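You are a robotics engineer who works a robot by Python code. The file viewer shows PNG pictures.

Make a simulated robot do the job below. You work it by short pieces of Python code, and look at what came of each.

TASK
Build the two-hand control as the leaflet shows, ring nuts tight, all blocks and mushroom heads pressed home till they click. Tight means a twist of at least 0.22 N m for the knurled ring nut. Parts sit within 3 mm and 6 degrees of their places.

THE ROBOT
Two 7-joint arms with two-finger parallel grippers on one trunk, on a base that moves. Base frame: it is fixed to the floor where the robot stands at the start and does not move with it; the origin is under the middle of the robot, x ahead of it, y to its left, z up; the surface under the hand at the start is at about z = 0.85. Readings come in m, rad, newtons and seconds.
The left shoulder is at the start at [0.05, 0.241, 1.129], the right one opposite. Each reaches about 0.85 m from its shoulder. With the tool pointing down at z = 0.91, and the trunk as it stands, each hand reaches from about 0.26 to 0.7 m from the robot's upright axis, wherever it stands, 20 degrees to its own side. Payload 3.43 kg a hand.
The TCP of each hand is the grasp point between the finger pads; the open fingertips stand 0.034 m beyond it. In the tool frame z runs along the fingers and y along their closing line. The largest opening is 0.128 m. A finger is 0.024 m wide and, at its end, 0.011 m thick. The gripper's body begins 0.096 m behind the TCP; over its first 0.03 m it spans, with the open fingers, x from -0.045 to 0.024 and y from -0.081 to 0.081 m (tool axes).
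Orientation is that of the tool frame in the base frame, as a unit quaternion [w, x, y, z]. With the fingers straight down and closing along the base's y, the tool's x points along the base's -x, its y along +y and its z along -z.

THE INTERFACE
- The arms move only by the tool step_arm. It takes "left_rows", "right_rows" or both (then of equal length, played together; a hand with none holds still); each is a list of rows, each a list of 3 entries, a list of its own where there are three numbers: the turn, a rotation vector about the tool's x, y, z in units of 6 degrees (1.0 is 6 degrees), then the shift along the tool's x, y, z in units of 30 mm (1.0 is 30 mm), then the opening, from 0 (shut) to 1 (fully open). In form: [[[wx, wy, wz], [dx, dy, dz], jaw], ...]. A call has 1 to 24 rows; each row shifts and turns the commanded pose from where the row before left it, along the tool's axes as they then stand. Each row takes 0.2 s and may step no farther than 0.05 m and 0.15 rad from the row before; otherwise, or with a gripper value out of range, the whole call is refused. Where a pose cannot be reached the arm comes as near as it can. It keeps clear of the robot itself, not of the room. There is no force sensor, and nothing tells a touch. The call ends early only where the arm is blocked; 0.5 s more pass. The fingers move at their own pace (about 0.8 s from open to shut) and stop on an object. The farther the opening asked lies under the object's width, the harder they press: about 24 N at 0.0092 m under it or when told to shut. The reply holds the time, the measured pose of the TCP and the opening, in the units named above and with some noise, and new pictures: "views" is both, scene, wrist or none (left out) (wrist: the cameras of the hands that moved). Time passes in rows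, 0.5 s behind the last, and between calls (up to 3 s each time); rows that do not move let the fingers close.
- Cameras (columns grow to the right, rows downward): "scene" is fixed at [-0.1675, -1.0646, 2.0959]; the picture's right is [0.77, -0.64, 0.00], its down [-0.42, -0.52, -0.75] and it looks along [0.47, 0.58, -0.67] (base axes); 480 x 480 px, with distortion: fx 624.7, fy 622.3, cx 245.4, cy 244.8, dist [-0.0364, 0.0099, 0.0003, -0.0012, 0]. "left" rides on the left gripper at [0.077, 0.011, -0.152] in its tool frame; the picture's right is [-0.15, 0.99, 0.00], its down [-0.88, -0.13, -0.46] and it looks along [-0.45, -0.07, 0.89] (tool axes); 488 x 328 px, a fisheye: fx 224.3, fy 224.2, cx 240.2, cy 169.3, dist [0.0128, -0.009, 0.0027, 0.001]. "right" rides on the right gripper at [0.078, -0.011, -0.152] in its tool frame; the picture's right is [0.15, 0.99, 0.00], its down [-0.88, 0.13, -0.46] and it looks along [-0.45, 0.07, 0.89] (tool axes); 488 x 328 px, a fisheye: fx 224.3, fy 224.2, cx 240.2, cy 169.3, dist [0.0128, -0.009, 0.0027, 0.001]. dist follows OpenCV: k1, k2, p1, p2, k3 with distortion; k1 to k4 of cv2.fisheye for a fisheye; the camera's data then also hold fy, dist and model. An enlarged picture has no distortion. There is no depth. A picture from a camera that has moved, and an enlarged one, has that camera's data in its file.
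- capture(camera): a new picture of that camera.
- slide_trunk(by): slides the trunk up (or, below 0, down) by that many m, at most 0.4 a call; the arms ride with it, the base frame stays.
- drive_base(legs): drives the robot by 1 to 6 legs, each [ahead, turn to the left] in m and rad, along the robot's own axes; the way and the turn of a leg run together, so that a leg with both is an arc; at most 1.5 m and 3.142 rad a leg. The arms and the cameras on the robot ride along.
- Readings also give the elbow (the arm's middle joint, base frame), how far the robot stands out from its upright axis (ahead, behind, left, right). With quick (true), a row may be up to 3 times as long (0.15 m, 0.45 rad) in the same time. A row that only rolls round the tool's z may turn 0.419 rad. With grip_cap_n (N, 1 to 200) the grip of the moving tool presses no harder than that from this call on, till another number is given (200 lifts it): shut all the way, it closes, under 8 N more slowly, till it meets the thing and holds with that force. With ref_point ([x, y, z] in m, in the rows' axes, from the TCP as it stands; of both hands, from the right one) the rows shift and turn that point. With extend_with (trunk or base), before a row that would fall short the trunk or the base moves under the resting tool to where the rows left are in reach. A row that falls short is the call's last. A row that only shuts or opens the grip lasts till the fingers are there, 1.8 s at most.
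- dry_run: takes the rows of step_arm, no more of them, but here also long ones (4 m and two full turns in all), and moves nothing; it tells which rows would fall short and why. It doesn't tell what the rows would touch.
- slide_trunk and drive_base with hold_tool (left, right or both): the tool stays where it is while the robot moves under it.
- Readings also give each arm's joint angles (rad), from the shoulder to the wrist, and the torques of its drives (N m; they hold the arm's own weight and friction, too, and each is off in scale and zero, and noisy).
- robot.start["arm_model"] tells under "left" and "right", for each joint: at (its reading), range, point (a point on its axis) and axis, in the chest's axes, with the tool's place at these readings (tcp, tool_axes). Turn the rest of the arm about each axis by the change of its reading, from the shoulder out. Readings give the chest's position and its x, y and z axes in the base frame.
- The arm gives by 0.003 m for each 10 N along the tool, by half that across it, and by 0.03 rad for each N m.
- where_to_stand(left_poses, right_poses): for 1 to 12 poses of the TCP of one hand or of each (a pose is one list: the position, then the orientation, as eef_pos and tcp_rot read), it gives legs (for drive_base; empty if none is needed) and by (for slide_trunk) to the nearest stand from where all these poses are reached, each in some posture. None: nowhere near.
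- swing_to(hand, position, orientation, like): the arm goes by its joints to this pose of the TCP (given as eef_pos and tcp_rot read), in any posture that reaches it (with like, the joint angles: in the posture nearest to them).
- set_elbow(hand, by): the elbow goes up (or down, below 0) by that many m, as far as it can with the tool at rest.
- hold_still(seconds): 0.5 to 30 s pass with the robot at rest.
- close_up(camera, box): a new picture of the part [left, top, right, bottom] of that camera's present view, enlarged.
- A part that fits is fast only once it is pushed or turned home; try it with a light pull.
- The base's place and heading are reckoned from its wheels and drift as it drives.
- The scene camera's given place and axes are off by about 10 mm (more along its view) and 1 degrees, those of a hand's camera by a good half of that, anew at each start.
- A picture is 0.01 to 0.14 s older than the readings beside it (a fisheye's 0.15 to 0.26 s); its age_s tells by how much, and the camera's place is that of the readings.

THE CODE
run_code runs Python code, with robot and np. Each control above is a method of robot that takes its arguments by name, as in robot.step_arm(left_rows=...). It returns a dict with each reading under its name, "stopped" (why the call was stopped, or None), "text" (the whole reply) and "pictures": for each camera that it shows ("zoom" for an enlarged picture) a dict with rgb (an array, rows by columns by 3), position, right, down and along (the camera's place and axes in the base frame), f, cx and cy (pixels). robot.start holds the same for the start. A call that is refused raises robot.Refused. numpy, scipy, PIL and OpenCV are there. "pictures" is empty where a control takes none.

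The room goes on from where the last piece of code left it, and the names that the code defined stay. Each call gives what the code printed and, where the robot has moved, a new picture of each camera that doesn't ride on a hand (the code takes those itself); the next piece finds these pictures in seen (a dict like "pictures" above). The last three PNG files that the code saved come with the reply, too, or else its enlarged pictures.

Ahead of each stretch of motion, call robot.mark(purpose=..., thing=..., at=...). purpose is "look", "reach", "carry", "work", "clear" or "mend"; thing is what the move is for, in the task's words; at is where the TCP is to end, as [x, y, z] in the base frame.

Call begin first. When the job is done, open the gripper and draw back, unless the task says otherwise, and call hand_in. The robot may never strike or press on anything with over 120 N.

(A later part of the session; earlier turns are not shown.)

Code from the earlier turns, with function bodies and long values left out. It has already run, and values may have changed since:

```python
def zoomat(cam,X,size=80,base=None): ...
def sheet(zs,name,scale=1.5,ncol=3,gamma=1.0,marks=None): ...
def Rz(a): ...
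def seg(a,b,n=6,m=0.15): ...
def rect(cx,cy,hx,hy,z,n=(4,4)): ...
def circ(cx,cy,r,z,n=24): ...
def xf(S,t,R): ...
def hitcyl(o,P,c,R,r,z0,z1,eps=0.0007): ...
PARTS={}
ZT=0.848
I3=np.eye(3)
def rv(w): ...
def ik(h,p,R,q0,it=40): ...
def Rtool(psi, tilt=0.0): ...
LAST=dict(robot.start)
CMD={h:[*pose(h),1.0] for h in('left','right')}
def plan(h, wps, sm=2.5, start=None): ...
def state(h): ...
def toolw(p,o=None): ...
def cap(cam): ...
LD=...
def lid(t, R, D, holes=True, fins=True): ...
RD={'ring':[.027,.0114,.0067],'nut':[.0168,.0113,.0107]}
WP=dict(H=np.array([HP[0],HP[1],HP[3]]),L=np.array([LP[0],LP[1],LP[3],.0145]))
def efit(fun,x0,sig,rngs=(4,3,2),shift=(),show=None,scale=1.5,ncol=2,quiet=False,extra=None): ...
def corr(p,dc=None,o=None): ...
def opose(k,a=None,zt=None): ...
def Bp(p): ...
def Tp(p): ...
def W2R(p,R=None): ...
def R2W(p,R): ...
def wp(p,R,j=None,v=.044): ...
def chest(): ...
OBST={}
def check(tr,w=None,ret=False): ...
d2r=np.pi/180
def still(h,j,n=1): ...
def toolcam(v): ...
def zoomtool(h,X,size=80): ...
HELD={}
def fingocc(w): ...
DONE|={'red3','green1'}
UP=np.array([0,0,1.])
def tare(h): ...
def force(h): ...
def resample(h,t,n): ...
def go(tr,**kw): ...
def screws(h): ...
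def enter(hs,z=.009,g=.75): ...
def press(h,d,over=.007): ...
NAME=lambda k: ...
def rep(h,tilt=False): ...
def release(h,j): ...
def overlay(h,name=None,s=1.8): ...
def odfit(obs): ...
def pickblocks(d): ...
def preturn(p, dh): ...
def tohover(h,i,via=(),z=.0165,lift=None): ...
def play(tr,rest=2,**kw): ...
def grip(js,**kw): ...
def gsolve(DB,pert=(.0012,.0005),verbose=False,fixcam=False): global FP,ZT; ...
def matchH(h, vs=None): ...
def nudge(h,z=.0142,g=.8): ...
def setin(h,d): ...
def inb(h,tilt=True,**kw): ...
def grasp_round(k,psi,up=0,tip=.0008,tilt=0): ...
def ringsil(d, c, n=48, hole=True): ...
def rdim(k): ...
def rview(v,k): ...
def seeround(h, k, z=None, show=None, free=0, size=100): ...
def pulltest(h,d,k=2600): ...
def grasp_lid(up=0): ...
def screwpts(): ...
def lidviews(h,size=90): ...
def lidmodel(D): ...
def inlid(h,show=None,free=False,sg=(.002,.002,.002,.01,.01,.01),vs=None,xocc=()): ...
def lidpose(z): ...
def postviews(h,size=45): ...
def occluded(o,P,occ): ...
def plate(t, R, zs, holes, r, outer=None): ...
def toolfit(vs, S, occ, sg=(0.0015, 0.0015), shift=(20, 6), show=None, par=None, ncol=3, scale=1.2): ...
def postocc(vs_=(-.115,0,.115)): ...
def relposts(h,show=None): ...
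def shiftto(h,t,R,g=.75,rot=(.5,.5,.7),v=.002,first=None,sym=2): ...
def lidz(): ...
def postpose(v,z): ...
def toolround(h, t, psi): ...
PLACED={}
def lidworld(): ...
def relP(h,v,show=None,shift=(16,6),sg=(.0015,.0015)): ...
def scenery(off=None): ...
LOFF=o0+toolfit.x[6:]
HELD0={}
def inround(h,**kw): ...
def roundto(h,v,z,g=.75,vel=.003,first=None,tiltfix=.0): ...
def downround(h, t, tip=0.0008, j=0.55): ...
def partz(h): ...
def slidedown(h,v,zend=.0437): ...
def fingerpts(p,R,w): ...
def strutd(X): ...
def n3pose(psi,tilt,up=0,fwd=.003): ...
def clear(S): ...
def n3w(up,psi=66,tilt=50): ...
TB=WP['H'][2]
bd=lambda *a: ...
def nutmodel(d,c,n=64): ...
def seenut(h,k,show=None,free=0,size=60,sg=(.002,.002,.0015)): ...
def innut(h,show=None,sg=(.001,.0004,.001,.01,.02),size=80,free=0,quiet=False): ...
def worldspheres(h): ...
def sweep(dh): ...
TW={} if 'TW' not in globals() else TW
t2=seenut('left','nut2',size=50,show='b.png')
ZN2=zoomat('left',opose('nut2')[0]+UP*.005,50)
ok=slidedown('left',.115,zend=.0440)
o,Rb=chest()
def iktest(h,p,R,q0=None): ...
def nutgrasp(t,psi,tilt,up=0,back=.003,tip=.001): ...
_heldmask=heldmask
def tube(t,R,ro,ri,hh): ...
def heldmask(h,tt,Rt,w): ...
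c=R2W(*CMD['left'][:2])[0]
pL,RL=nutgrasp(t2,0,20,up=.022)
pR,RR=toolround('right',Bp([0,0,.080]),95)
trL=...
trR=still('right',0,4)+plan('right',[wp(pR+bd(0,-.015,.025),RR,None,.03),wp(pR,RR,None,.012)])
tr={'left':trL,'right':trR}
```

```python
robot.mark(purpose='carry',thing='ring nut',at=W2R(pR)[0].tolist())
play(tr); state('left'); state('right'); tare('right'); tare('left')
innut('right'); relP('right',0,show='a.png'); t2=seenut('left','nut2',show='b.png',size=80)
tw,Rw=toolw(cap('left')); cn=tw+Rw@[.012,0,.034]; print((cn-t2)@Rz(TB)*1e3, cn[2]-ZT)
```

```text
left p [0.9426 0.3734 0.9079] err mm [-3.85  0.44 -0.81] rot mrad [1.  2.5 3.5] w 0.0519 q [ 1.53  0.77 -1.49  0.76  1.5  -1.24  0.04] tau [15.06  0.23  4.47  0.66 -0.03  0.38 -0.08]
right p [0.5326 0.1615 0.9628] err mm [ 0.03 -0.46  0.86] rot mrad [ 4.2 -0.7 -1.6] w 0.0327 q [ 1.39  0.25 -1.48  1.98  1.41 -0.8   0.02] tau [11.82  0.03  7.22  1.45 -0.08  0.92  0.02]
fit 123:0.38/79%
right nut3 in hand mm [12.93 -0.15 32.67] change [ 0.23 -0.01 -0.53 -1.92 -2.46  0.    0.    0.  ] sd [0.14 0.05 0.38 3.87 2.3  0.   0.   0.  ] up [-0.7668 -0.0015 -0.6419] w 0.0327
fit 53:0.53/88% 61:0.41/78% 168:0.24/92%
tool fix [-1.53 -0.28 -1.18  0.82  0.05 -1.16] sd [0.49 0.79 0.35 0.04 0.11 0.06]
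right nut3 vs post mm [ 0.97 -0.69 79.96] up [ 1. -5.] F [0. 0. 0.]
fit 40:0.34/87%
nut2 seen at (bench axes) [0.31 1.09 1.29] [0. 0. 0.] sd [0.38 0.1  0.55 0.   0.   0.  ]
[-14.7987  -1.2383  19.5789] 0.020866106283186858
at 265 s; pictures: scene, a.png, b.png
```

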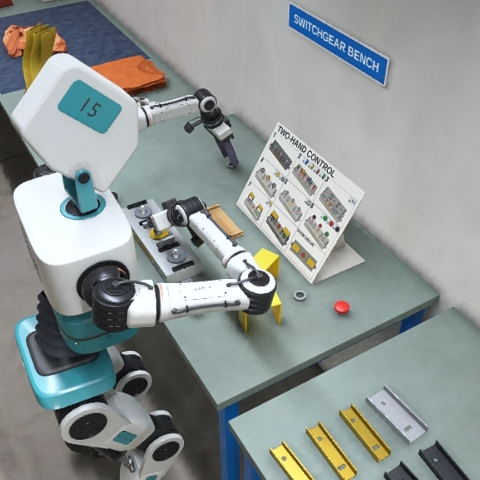

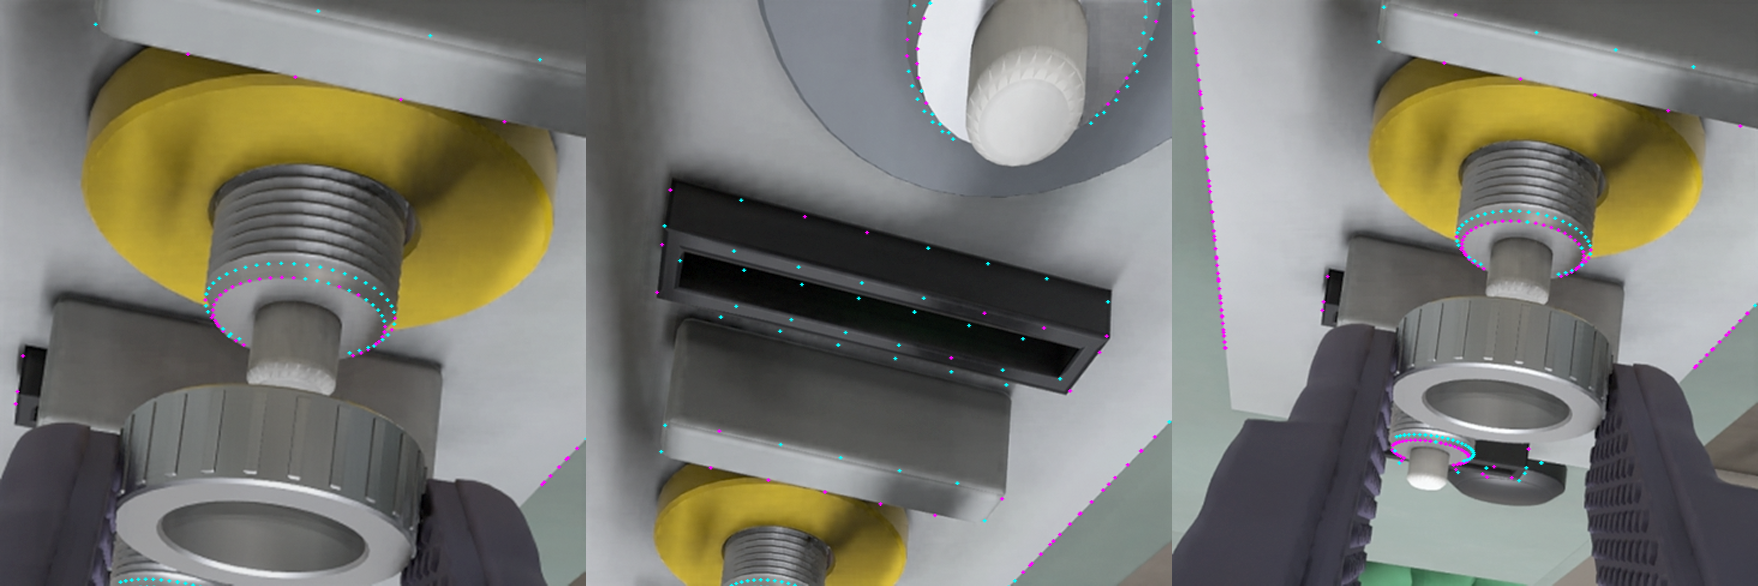

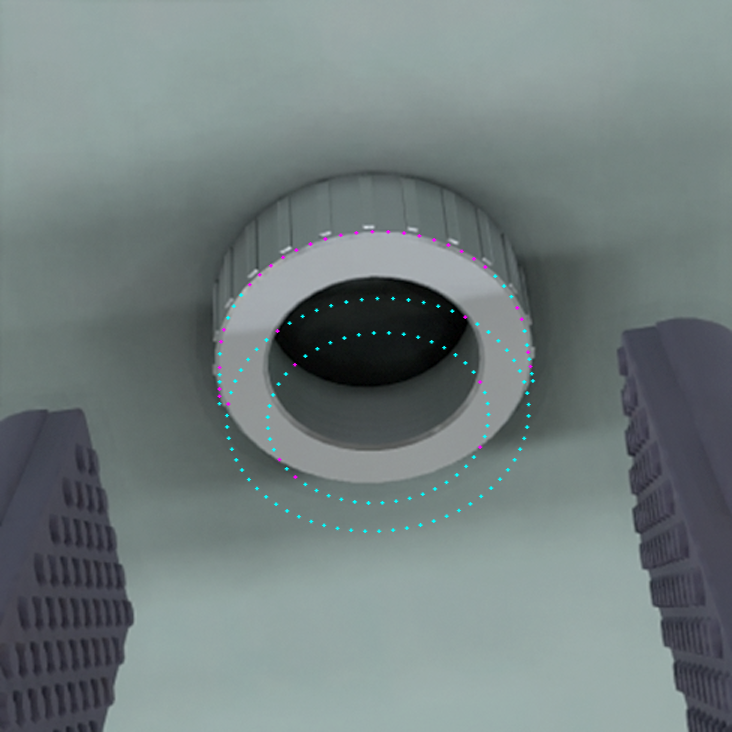

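```python
z=zoomat('left',opose('nut2')[0]+UP*.005,80); print({k:z[k] for k in z if k not in('rgb',)}.keys(), z.get('age_s'))
c=corr(z); 
def nutmodel(d,c,n=64):
    ro,ri,h=d[:3]; S=[circ(0,0,ro-.00055,h,n),circ(0,0,ri+.0005,h,n*3//4)]
    C=circ(0,0,ro-.0002,.0004,n); side=((c[:2]-C[:,:2])*C[:,:2]).sum(1)>0; S.append(C[side])
    D=np.hypot(*c[:2]); a0=np.arctan2(c[1],c[0])
    if D>3*ro:
        for s in(-1,1): a=a0+s*np.arccos(ro/D); p=(ro-.0001)*np.array([np.cos(a),np.sin(a),0]); S.append(seg(p+[0,0,.001],p+[0,0,h-.001],6))
    return np.vstack(S)
def seenut(h,k,show=None,free=0,size=60,sg=(.002,.002,.0015),shift=(45,12,5),z=None):
    z=z or zoomat(h,opose(k)[0]+UP*.005,size); c=corr(z); t0=opose(k)[0]; cl=c['position']-t0; d0=np.array(RD['nut']); tw,Rw=toolw(z); fo=[('b',tw+Rw@a[1],Rw,np.array(a[3])+.0005) for a in fingocc(z['w'])]
    x=efit(lambda x:[(z,c,xf(nutmodel(d0+x[3:],cl),t0+x[:3],I3),fo)],np.zeros(6),list(sg)+[0,free*.0005,free*.0005],shift=shift,show=show); print(k,'seen at (bench axes)',(x[:3]@Rz(TB)*1e3).round(2),x[3:]*1e3,'sd',(efit.sd*1e3).round(2)); return t0+x[:3]
t2b=seenut('left','nut2',show='b.png',size=80,sg=(.005,.005,.003)); seenut('left','nut2',z=ZN2,show='a.png',sg=(.005,.005,.003))
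print(Tp(t2b),Tp(t2))
```

```text
dict_keys(['position', 'right', 'down', 'along', 'f', 'cx', 'cy', 'age_s', 'cam', 'st', 'w']) 0.246
fit 123:0.28/88%
nut2 seen at (bench axes) [-4.98  1.51 -1.32] [0. 0. 0.] sd [0.16 0.05 0.21 0.   0.   0.  ]
fit 136:0.20/94%
nut2 seen at (bench axes) [0.27 0.33 0.55] [0. 0. 0.] sd [0.05 0.02 0.16 0.   0.   0.  ]
[ 0.3828  0.2578 -0.0013] [0.388  0.2574 0.0013]
at 265 s; pictures: b.png, a.png
```

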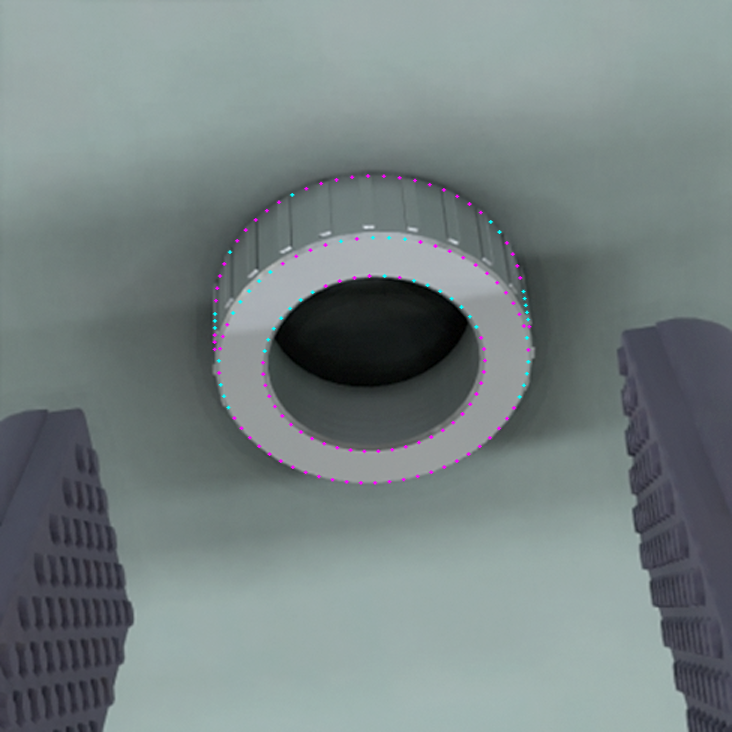

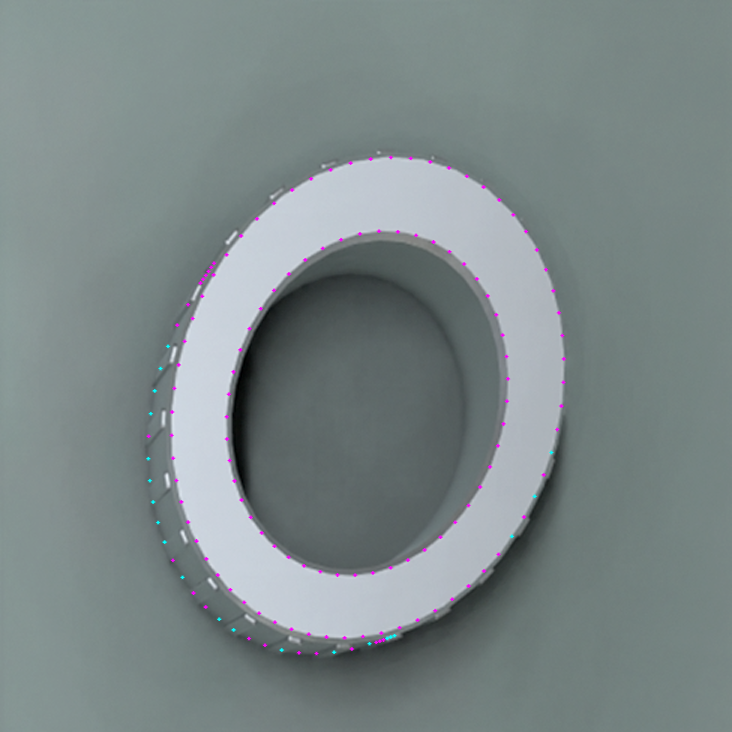

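```python
t2=t2b; PARTS['nut2']=t2[:2].copy()
def downnut(h,t,back=.003,tip=.001,j=.4,v=.011):
    tw,Rw=toolw(cap(h)); c=R2W(*CMD[h][:2]); hd=-Rw[:,0].copy(); hd[2]=0; hd/=np.linalg.norm(hd); cn=tw+Rw@[.012,0,.034]
    tgt=np.array([t[0],t[1],.5*(t[2]+ZT)+tip])-hd*back; print('shift',((tgt-cn)@Rz(TB)*1e3).round(1))
    return plan(h,[wp(c[0]+tgt-cn,None,j,v)])
play({'left':downnut('left',t2,tip=.0015),'right':roundto('right',0,.0665)})
print(force('left')); t2=seenut('left','nut2',show='b.png',size=80,sg=(.004,.004,.002))
tw,Rw=toolw(cap('left')); cn=tw+Rw@[.012,0,.034]; print((cn-t2)@Rz(TB)*1e3, cn[2]-ZT)
innut('right'); relP('right',0,show='a.png'); state('left'); state('right')
```

```text
shift [  6.5   1.6 -20. ]
[ 1.1785 -0.4616 -1.594 ]
fit 125:0.23/93%
nut2 seen at (bench axes) [ 1.49  0.2  -0.27] [0. 0. 0.] sd [0.13 0.04 0.17 0.   0.   0.  ]
[-1.3707 -0.4431  2.2909] 0.0020164913111875293
fit 128:0.23/96%
right nut3 in hand mm [12.94 -0.3  32.67] change [ 0.01 -0.15 -0.01 -0.01  5.52  0.    0.    0.  ] sd [0.13 0.05 0.35 3.23 1.95 0.   0.   0.  ] up [-0.7704 -0.0015 -0.6376] w 0.0327
fit 49:0.39/97% 68:0.27/86% 102:0.25/92%
tool fix [-0.48 -1.28 -1.31  1.53  0.7   0.89] sd [0.45 0.9  0.37 0.04 0.1  0.05]
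right nut3 vs post mm [-0.72  1.56 66.67] up [-0.  1.] F [ 0.3 -0.3 -0. ]
left p [0.9523 0.3732 0.889 ] err mm [-0.86 -0.4   0.37] rot mrad [4.5 1.2 1.4] w 0.0519 q [ 1.49  0.72 -1.48  0.66  1.5  -1.2  -0.01] tau [15.92  1.21  3.94  0.78 -0.01  0.31 -0.04]
right p [0.5304 0.1634 0.9475] err mm [-1.49  0.83 -0.96] rot mrad [ 2.  -0.2 -2. ] w 0.0327 q [ 1.36  0.25 -1.51  1.97  1.38 -0.78  0.02] tau [12.34 -0.63  7.15  1.6  -0.07  0.88 -0.02]
at 267 s; pictures: scene, b.png, a.png
```

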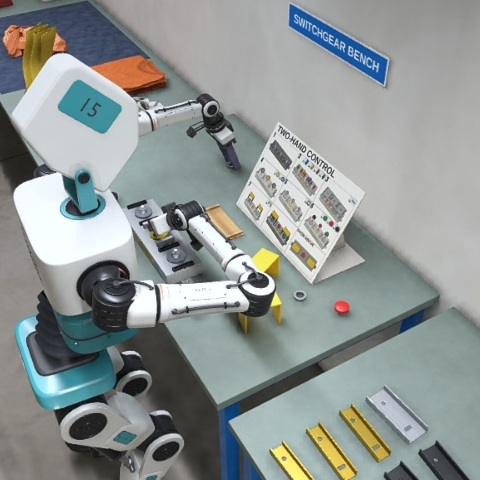

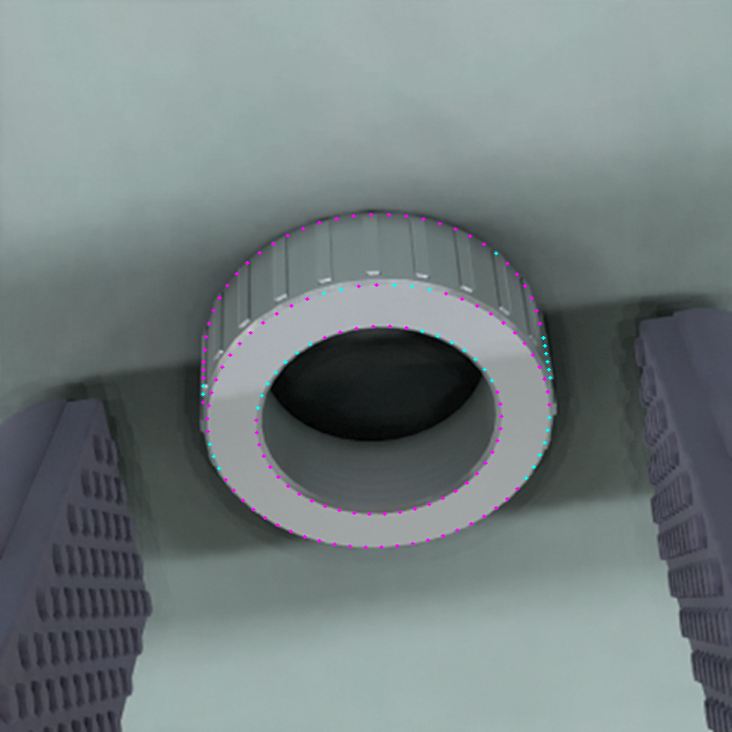

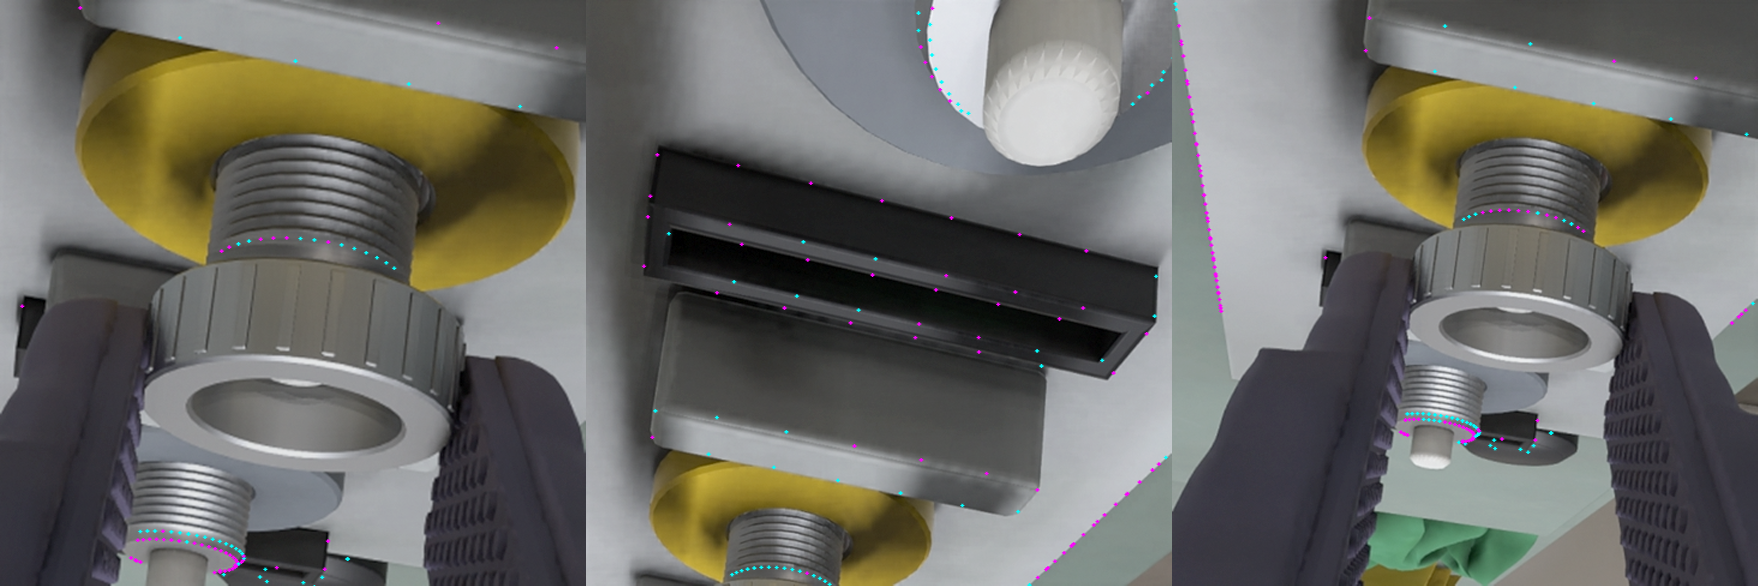

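```python
trR=roundto('right',0,.0612,g=.7,first=.0010,vel=.002)
play({'right':trR,'left':still('left',0,max(len(trR),5))},grip_cap_n=200)
print(force('right'),partz('right')); innut('right'); relP('right',0,show='a.png'); state('right')
t2=seenut('left','nut2',size=80,sg=(.004,.004,.002)); tw,Rw=toolw(cap('left')); HELD['left']=['nut2',Rw.T@(t2-tw),Rw.T@I3]; DONE.add('nut2'); HELD0['left']=list(HELD['left']); innut('left',show='b.png'); state('left')
```

```text
[1.1466 1.0986 4.8534] [-1.6404 -0.3059 65.1765]
fit 84:0.61/75%
right nut3 in hand mm [12.21 -0.67 31.34] change [-0.73 -0.38 -1.33 -1.13  2.81  0.    0.    0.  ] sd [0.17 0.08 0.46 5.31 3.2  0.   0.   0.  ] up [-0.7721 -0.0022 -0.6354] w 0.0324
fit 42:0.42/80% 61:0.44/88% 96:0.31/95%
tool fix [4.94 0.55 0.54 1.38 0.21 0.35] sd [0.51 1.15 0.38 0.04 0.14 0.08]
right nut3 vs post mm [ 0.11 -0.39 66.85] up [  0. -10.] F [1.1 1.1 4.9]
right p [0.5306 0.1622 0.9468] err mm [-1.62  0.71  3.75] rot mrad [11.2 -4.5 -0.4] w 0.0324 q [ 1.35  0.25 -1.51  1.97  1.37 -0.77  0.01] tau [10.98 -0.12  4.61  1.54  0.09 -0.21  0.04]
fit 113:0.25/92%
nut2 seen at (bench axes) [ 1.25 -0.17 -0.07] [0. 0. 0.] sd [0.14 0.05 0.18 0.   0.   0.  ]
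fit 114:0.23/90%
left nut2 in hand mm [11.59  0.05 36.09] change [ 0.1   0.07 -0.35 -1.66  2.89  0.    0.    0.  ] sd [0.12 0.05 0.29 4.37 4.16 0.   0.   0.  ] up [-0.3431  0.0028 -0.9393] w 0.0319
left p [0.9521 0.3733 0.889 ] err mm [-1.02 -0.3   0.4 ] rot mrad [4.5 1.  1.4] w 0.0319 q [ 1.49  0.72 -1.48  0.66  1.5  -1.2  -0.01] tau [15.89  0.77  4.01  0.61 -0.01  0.29 -0.07]
at 269 s; pictures: scene, a.png, b.png
```

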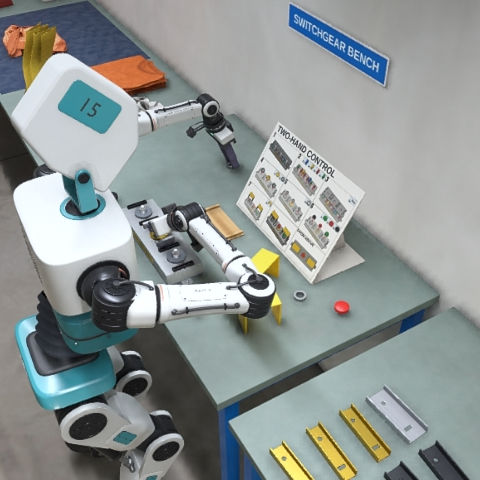

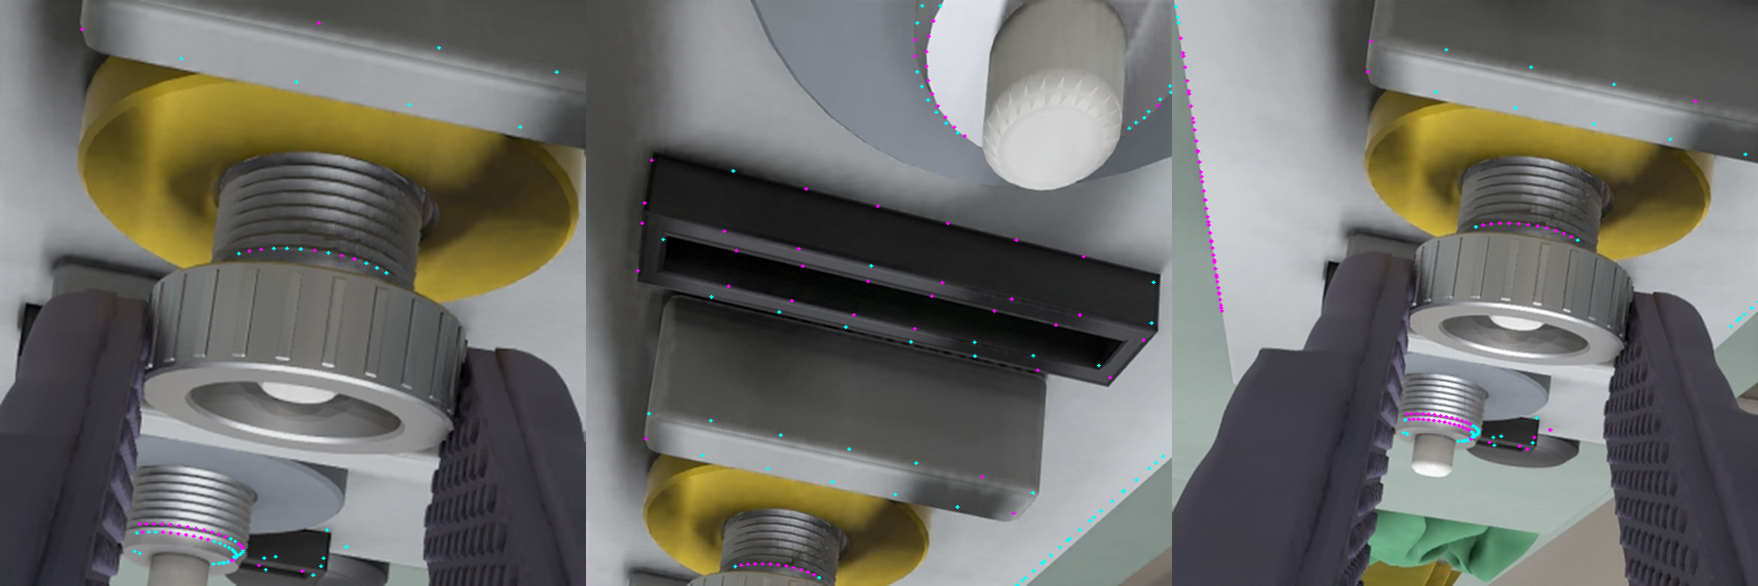

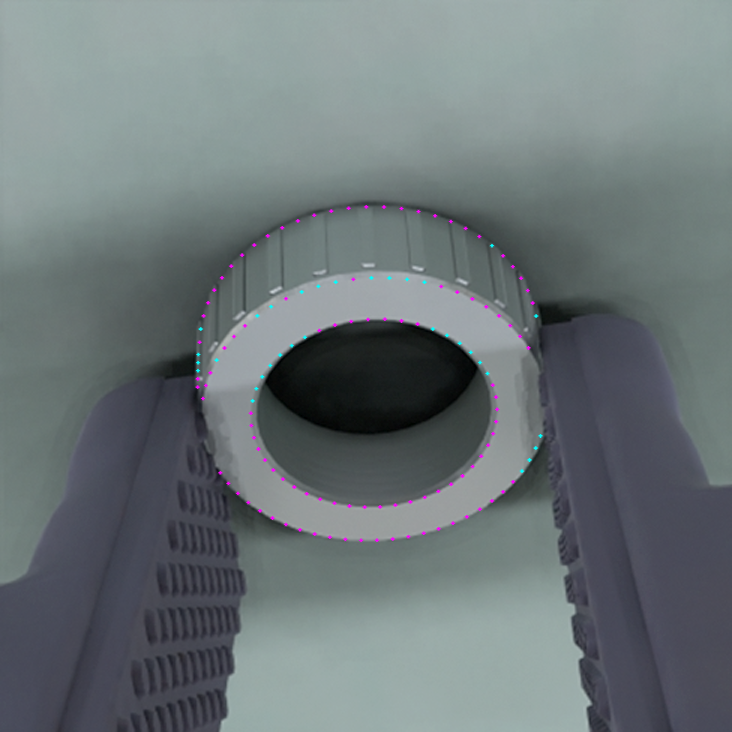

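```python
_innut=innut
def innut(h,show=None,sg=(.001,.0004,.001,.01,.02),size=80,free=0,quiet=False,shift=(12,4),rngs=(4,3,2),v=None,x0=None):
    k,t0,R0=HELD[h]; v=v or zoomtool(h,t0+R0[:,2]*.005,size); cam=toolcam(v); fo=[('b',a[1],a[2],np.array(a[3])+.0005) for a in fingocc(v['w'])]; cl=R0.T@(cam['position']-t0); d0=np.array(RD['nut'])
    def P(x):
        R=rv([x[3],x[4],0])@R0; return t0+x[:3]+(R0-R)[:,2]*.005,R
    x=efit(lambda x:[(v,cam,xf(nutmodel(d0+x[5:],cl),*P(x)),fo)],np.zeros(8) if x0 is None else x0,list(sg)+[0,free*.0004,free*.0005],shift=shift,rngs=rngs,show=show,quiet=quiet); t,R=P(x); HELD[h]=[k,t,R]
    print(h,k,'in hand mm',(t*1e3).round(2),'change',(x*1e3).round(2),'sd',(efit.sd*1e3).round(2),'up',R[:,2].round(4),'w',v['w'])
HELD['right']=['nut3',np.array([.01294,-.0003,.0327]),HELD0['right'][2].copy()]
innut('right',show='a.png',sg=(.002,.0005,.002,.03,.15),size=70,shift=(12,6),rngs=(12,8,5,3,2))
relP('right',0,show='b.png',sg=(.004,.0015))
zs=[zoomat('scene',Bp([0,0,.06]),40),zoomat('right',Bp([0,0,.064]),55)]; sheet(zs,'c.png',1.5,2)
```

```text
fit 78:0.49/79%
right nut3 in hand mm [12.56 -0.66 32.42] change [-0.52 -0.36 -0.11  0.92 42.94  0.    0.    0.  ] sd [0.17 0.07 0.49 5.08 2.69 0.   0.   0.  ] up [-0.7952  0.0003 -0.6064] w 0.0324
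fit 46:0.38/89% 61:0.53/78% 94:0.38/86%
tool fix [15.18 -1.1  -2.4   1.67  1.59 -0.11] sd [0.53 1.63 0.47 0.06 0.16 0.08]
right nut3 vs post mm [ 0.06  1.69 65.31] up [-6. 16.] F [1.1 1.1 4.9]
at 269 s; pictures: a.png, b.png, c.png
```

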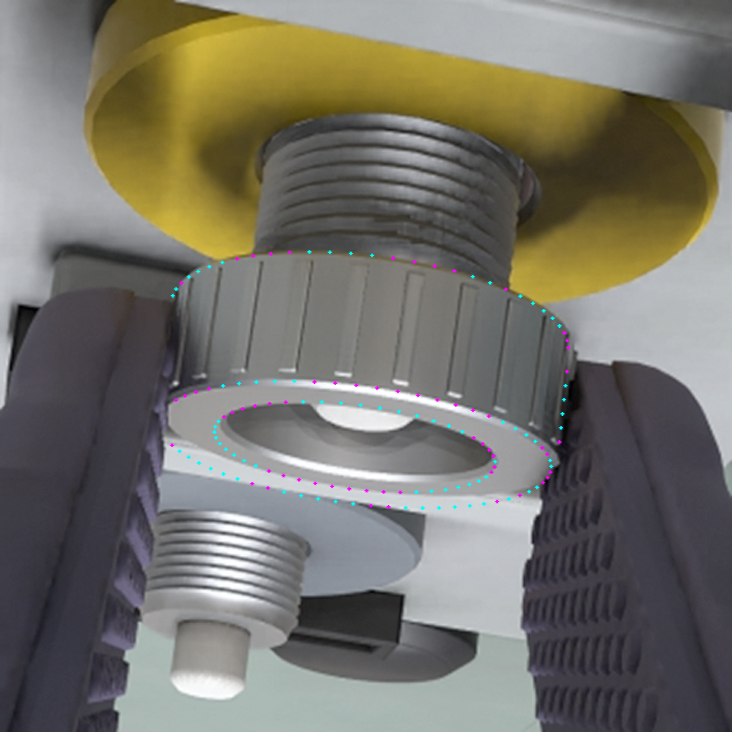

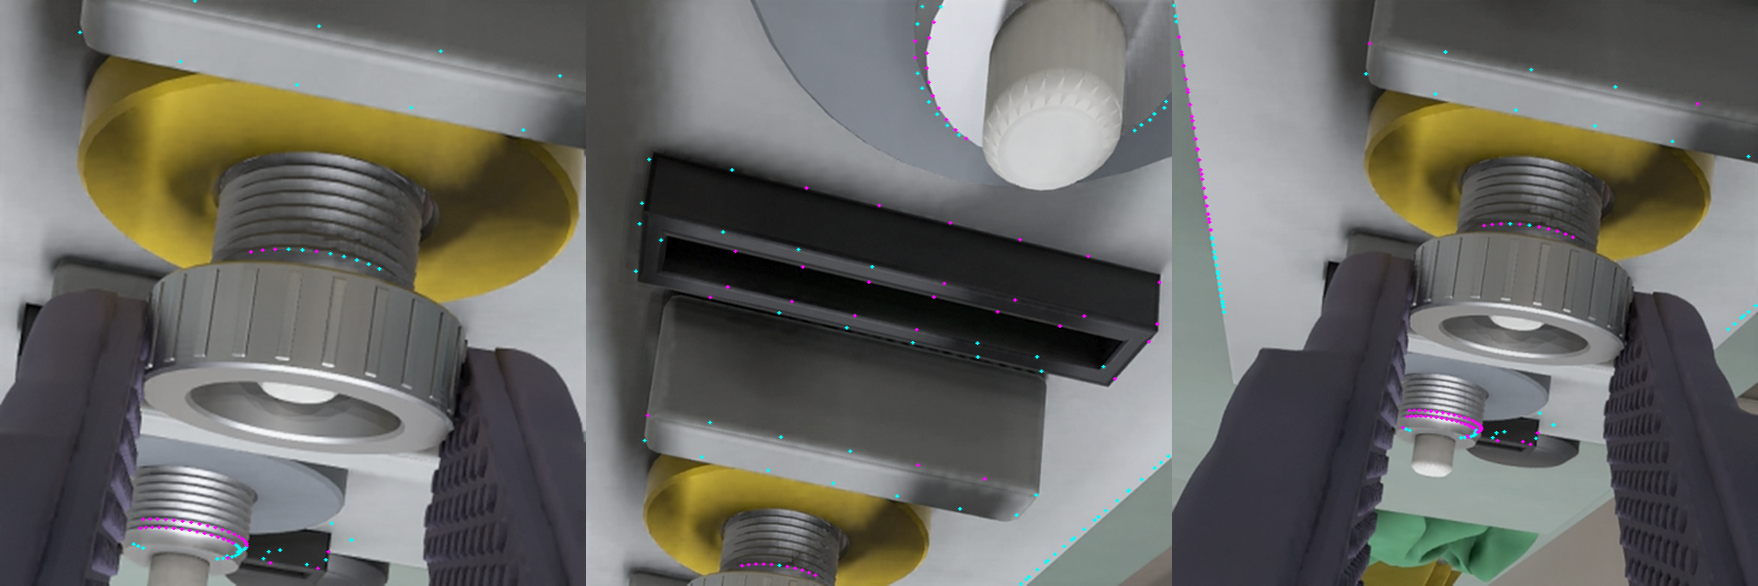

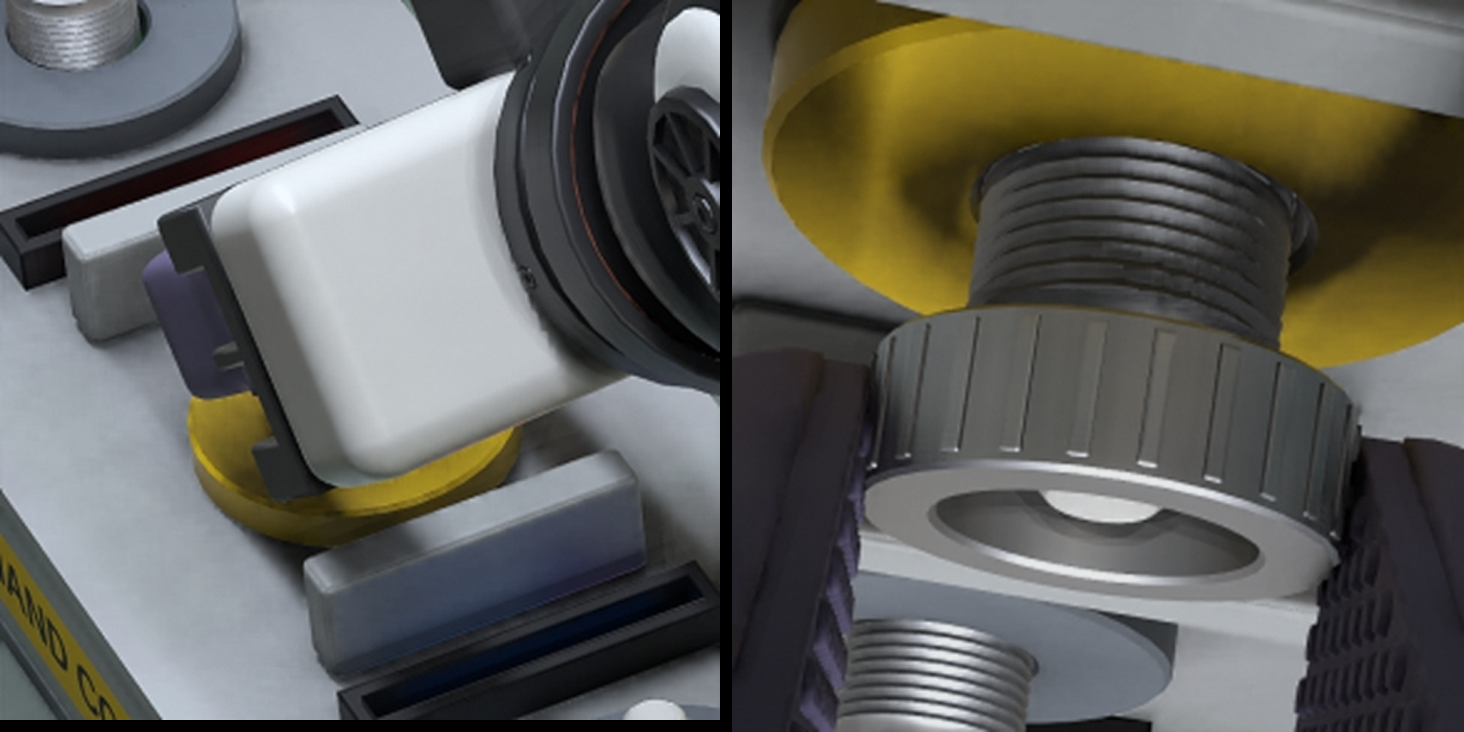

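```python
v=zoomtool('right',np.array([.009,0,.029]),60)
res=[]
for a in(.04,.07,.1,.13):
    HELD['right']=['nut3',np.array([.01294,-.0003,.0327]),HELD0['right'][2].copy()]
    innut('right',sg=(.002,.0005,.002,.03,.3),shift=(16,6),rngs=(5,4,3,2),v=v,x0=np.array([0,0,0,0,a,0,0,0]),show='a.png' if a==.1 else None); res.append(((abs(efit.r[0])<1).sum(),HELD['right']))
HELD['right']=max(res,key=lambda a:a[0])[1]
def relP2(h,v,pts,show=None,shift=(10,4),sg=(.003,.0015),ncol=3):
    b=cap(h); vs=[zoomat(h,Bp(p[:3]),p[3],b) for p in pts]; S,occ=scenery()
    TW[h]=toolfit(vs,S,lambda tt,Rt:occ+heldmask(h,tt,Rt,vs[0]['w']),sg=sg,shift=shift,show=show,ncol=ncol)
    if HELD.get(h):
        k,t0,R0=HELD[h]; tt,Rt=TW[h]; d=Tp(tt+Rt@t0)-[0,v,0]; print(h,k,'vs post mm',(d*1e3).round(2),'up',((Rt@R0)[:,2]@Rz(WP['H'][2])*1e3).round(0)[:2],'F',force(h).round(1)); return d
relP2('right',0,[(0,0,.06,70),(0,-.06,.05,120),(0,-.115,.06,120),(0,.115,.064,50),(.05,-.02,.044,120),(-.05,-.02,.044,120)],show='b.png')
```

```text
fit 71:0.49/80%
right nut3 in hand mm [12.9  -0.63 31.59] change [-0.18 -0.32 -0.93  2.38 46.34  0.    0.    0.  ] sd [0.16 0.07 0.46 5.33 2.36 0.   0.   0.  ] up [-0.7972  0.0012 -0.6037] w 0.0324
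fit 71:0.44/85%
right nut3 in hand mm [12.89 -1.   31.56] change [-0.23 -0.7  -0.91  1.5  59.81  0.    0.    0.  ] sd [0.18 0.08 0.51 5.02 2.57 0.   0.   0.  ] up [-0.8053  0.0007 -0.5929] w 0.0324
fit 123:0.29/91%
right nut3 in hand mm [13.39 -0.24 31.98] change [  0.14  -0.01  -0.3  -23.2  104.17   0.     0.     0.  ] sd [0.12 0.05 0.34 2.82 1.4  0.   0.   0.  ] up [-0.8308 -0.0141 -0.5564] w 0.0324
fit 83:0.48/79%
right nut3 in hand mm [13.94 -0.02 31.67] change [  0.62   0.23  -0.5  -17.43 129.85   0.     0.     0.  ] sd [0.13 0.06 0.37 4.93 2.02 0.   0.   0.  ] up [-0.8448 -0.0105 -0.535 ] w 0.0324
fit 22:0.45/90% 111:0.42/90% 118:0.36/88% 28:0.12/96% 89:0.74/75% 90:0.53/92%
tool fix [ 5.19 -3.58 -3.28  1.78  1.23 -0.66] sd [0.3  0.62 0.3  0.04 0.05 0.03]
right nut3 vs post mm [-0.1   0.4  64.52] up [-0. 88.] F [1.1 1.1 4.9]
at 269 s; pictures: a.png, b.png
```

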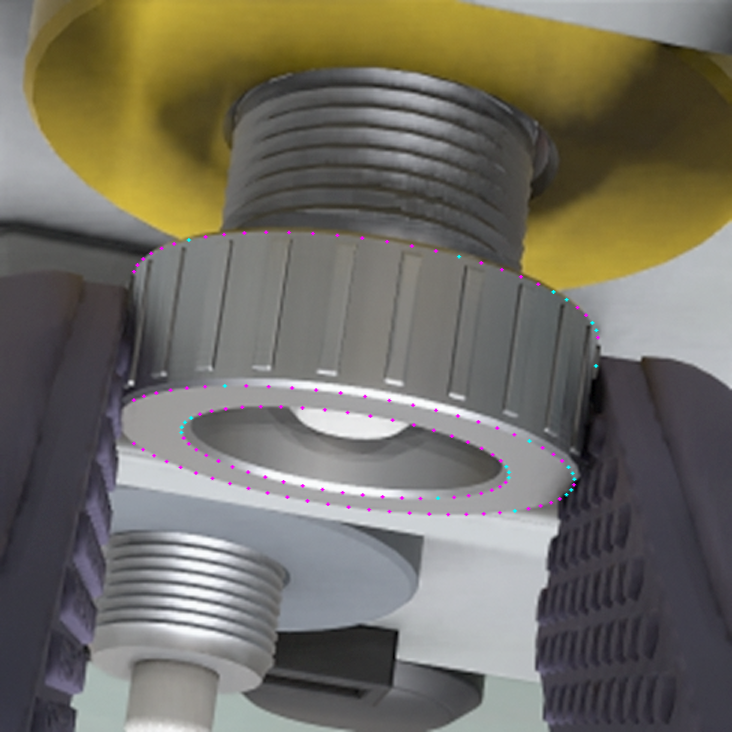

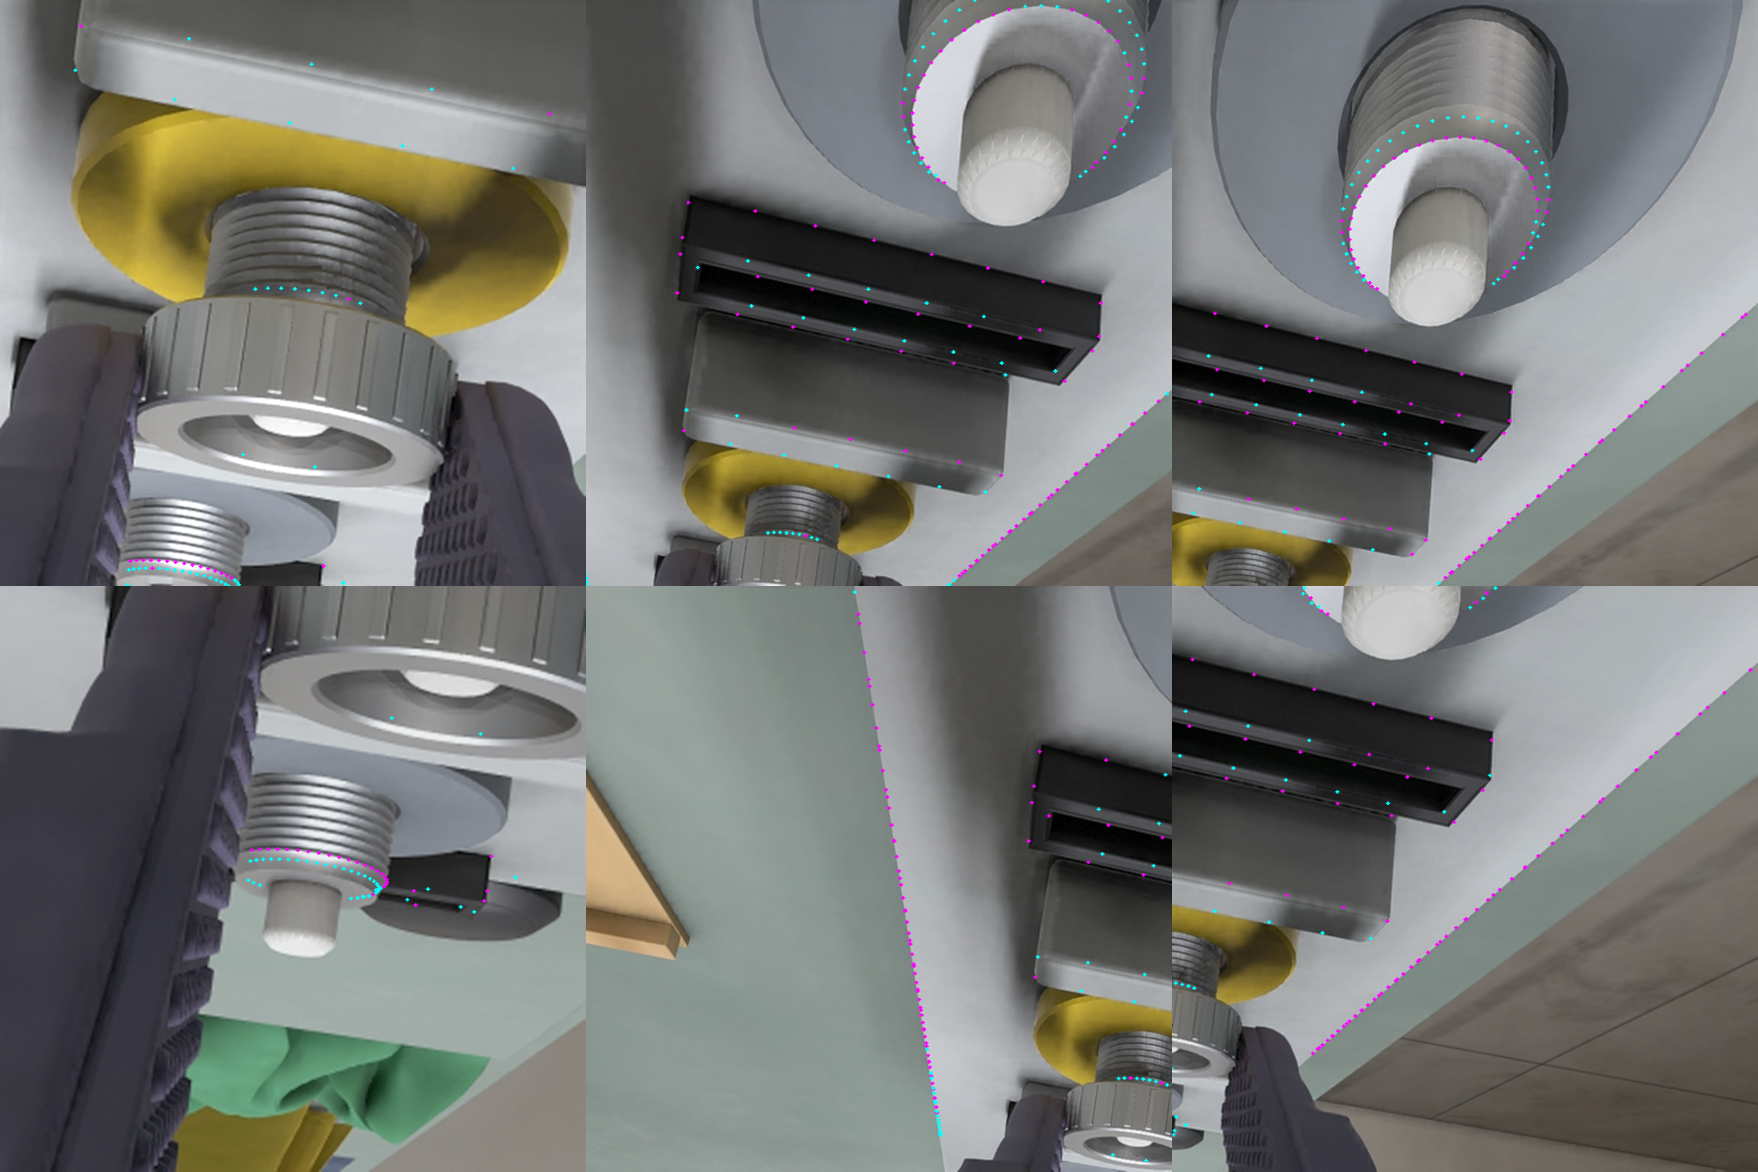

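```python
print(LD)
STEM=[.0053,.072,.0012]
def postS(v,c,par=None):
    rs,zs,b=STEM if par is None else par
    S=[circ(0,v,.0098,.0637,48)]; d=c-[0,v,zs]; D=np.hypot(*d[:2]); a0=np.arctan2(d[1],d[0]); el=np.arctan2(d[2],D)
    # outline of the stem's rounded top, far side
    A=a0+np.pi+np.linspace(-1.3,1.3,13); P=[]
    for a in A:
        r=np.array([np.cos(a),np.sin(a),0]); w=d/np.linalg.norm(d); n=r*w[2]-UP*(r@w); n/=np.linalg.norm(n)
        P.append(np.r_[np.array([0,v,zs-b])+r*(rs-b)+n*b,-np.sin(a),np.cos(a),0])
    S.append(np.array(P))
    if D>.03:
        for s in(-1,1): a=a0+s*np.arccos(rs/D); p=np.array([rs*np.cos(a),v+rs*np.sin(a),0]); S.append(seg(p+[0,0,.0645],p+[0,0,zs-b],6))
    return np.vstack(S)
def scenery(off=None,c=None,par=None):
    t,R=opose('H'); tl=t+R@(LOFF if off is None else off); S,occ=lid(tl,R,LD,holes=False); S=np.vstack([S,xf(rect(0,0,LD['la'],LD['lb'],0,(16,60)),tl,R)])
    occ=occ+[('c',t+R@[0,v,0],R,r,0,z) for v in(-.115,0,.115) for r,z in((.0096,.0635),(.0106,.062),(.0050,.0706))]
    P=[postS(v,Tp(c),par) if c is not None else circ(0,v,.0098,.0637,48) for v in(-.115,0,.115) if PLACED.get((v,'head')) is None]
    for (v,kind),z in PLACED.items():
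        if kind=='ring': occ.append(('c',t+R@[0,v,0],R,RD[kind][0]+.0012,z,z+RD[kind][2]+.0005))
        if kind=='nut': occ.append(tube(t+R@[0,v,z],R,.0178,.0108,.0108))
        if kind=='head': occ.append(('c',t+R@[0,v,0],R,.025,.063,.09))
        if kind=='guard': occ.append(('b',t+R@[0,v,.086],R,(.029,.05,.043)))
    return np.vstack([S]+[xf(a,t,R) for a in P]),occ
def relP2(h,v,pts,show=None,shift=(16,6),sg=(.003,.0015),ncol=3,free=0,scale=1.2):
    b=cap(h); vs=[zoomat(h,Bp(p[:3]),p[3],b) for p in pts]; cp=corr(b)['position']; S,occ=scenery(c=cp)
    if free: S=lambda x:scenery(c=cp,par=np.array(STEM)+x)[0]
    TW[h]=toolfit(vs,S,lambda tt,Rt:occ+heldmask(h,tt,Rt,vs[0]['w']),sg=sg,shift=shift,show=show,ncol=ncol,par=[.0005,.001,.0005] if free else None,scale=scale)
    if HELD.get(h):
        k,t0,R0=HELD[h]; tt,Rt=TW[h]; d=Tp(tt+Rt@t0)-[0,v,0]; print(h,k,'vs post mm',(d*1e3).round(2),'up',((Rt@R0)[:,2]@Rz(WP['H'][2])*1e3).round(0)[:2],'F',force(h).round(1)); return d
PT=[(0,0,.06,70),(0,-.06,.05,120),(0,-.115,.064,80),(0,.115,.064,40),(.05,-.02,.044,120),(-.05,-.02,.044,120)]
relP2('right',0,PT,show='b.png',free=1,shift=(24,12,6))
```

```text
{'la': 0.055016621821107524, 'lb': 0.17000473091961285, 'lt': 0.004, 'hr': 0.011579248600389329, 'pv': 0.11501572382380323, 'gs': 0.04591609001635607, 'qx': 0.0314891712405778, 'qy': 0.005824623516325475, 'qw': 0.0026152962178506082, 'qz': 0.008212045727165034, 'fv': 0.048058604681876074, 'fx': 0.02824863061502447, 'fy': 0.005344946041371308, 'fz': 0.019469101185241693}
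fit 27:0.58/88% 120:0.30/96% 73:0.54/90% 70:0.20/90% 94:0.21/98% 95:0.34/93%
tool fix [-1.6   0.24 -2.33  1.74  0.93 -1.28 -0.28  0.46  0.73] sd [0.25 0.54 0.2  0.02 0.04 0.03 0.02 0.09 0.19]
right nut3 vs post mm [-0.09  0.06 64.  ] up [ 2. 95.] F [1.1 1.1 4.9]
at 269 s; pictures: b.png
```

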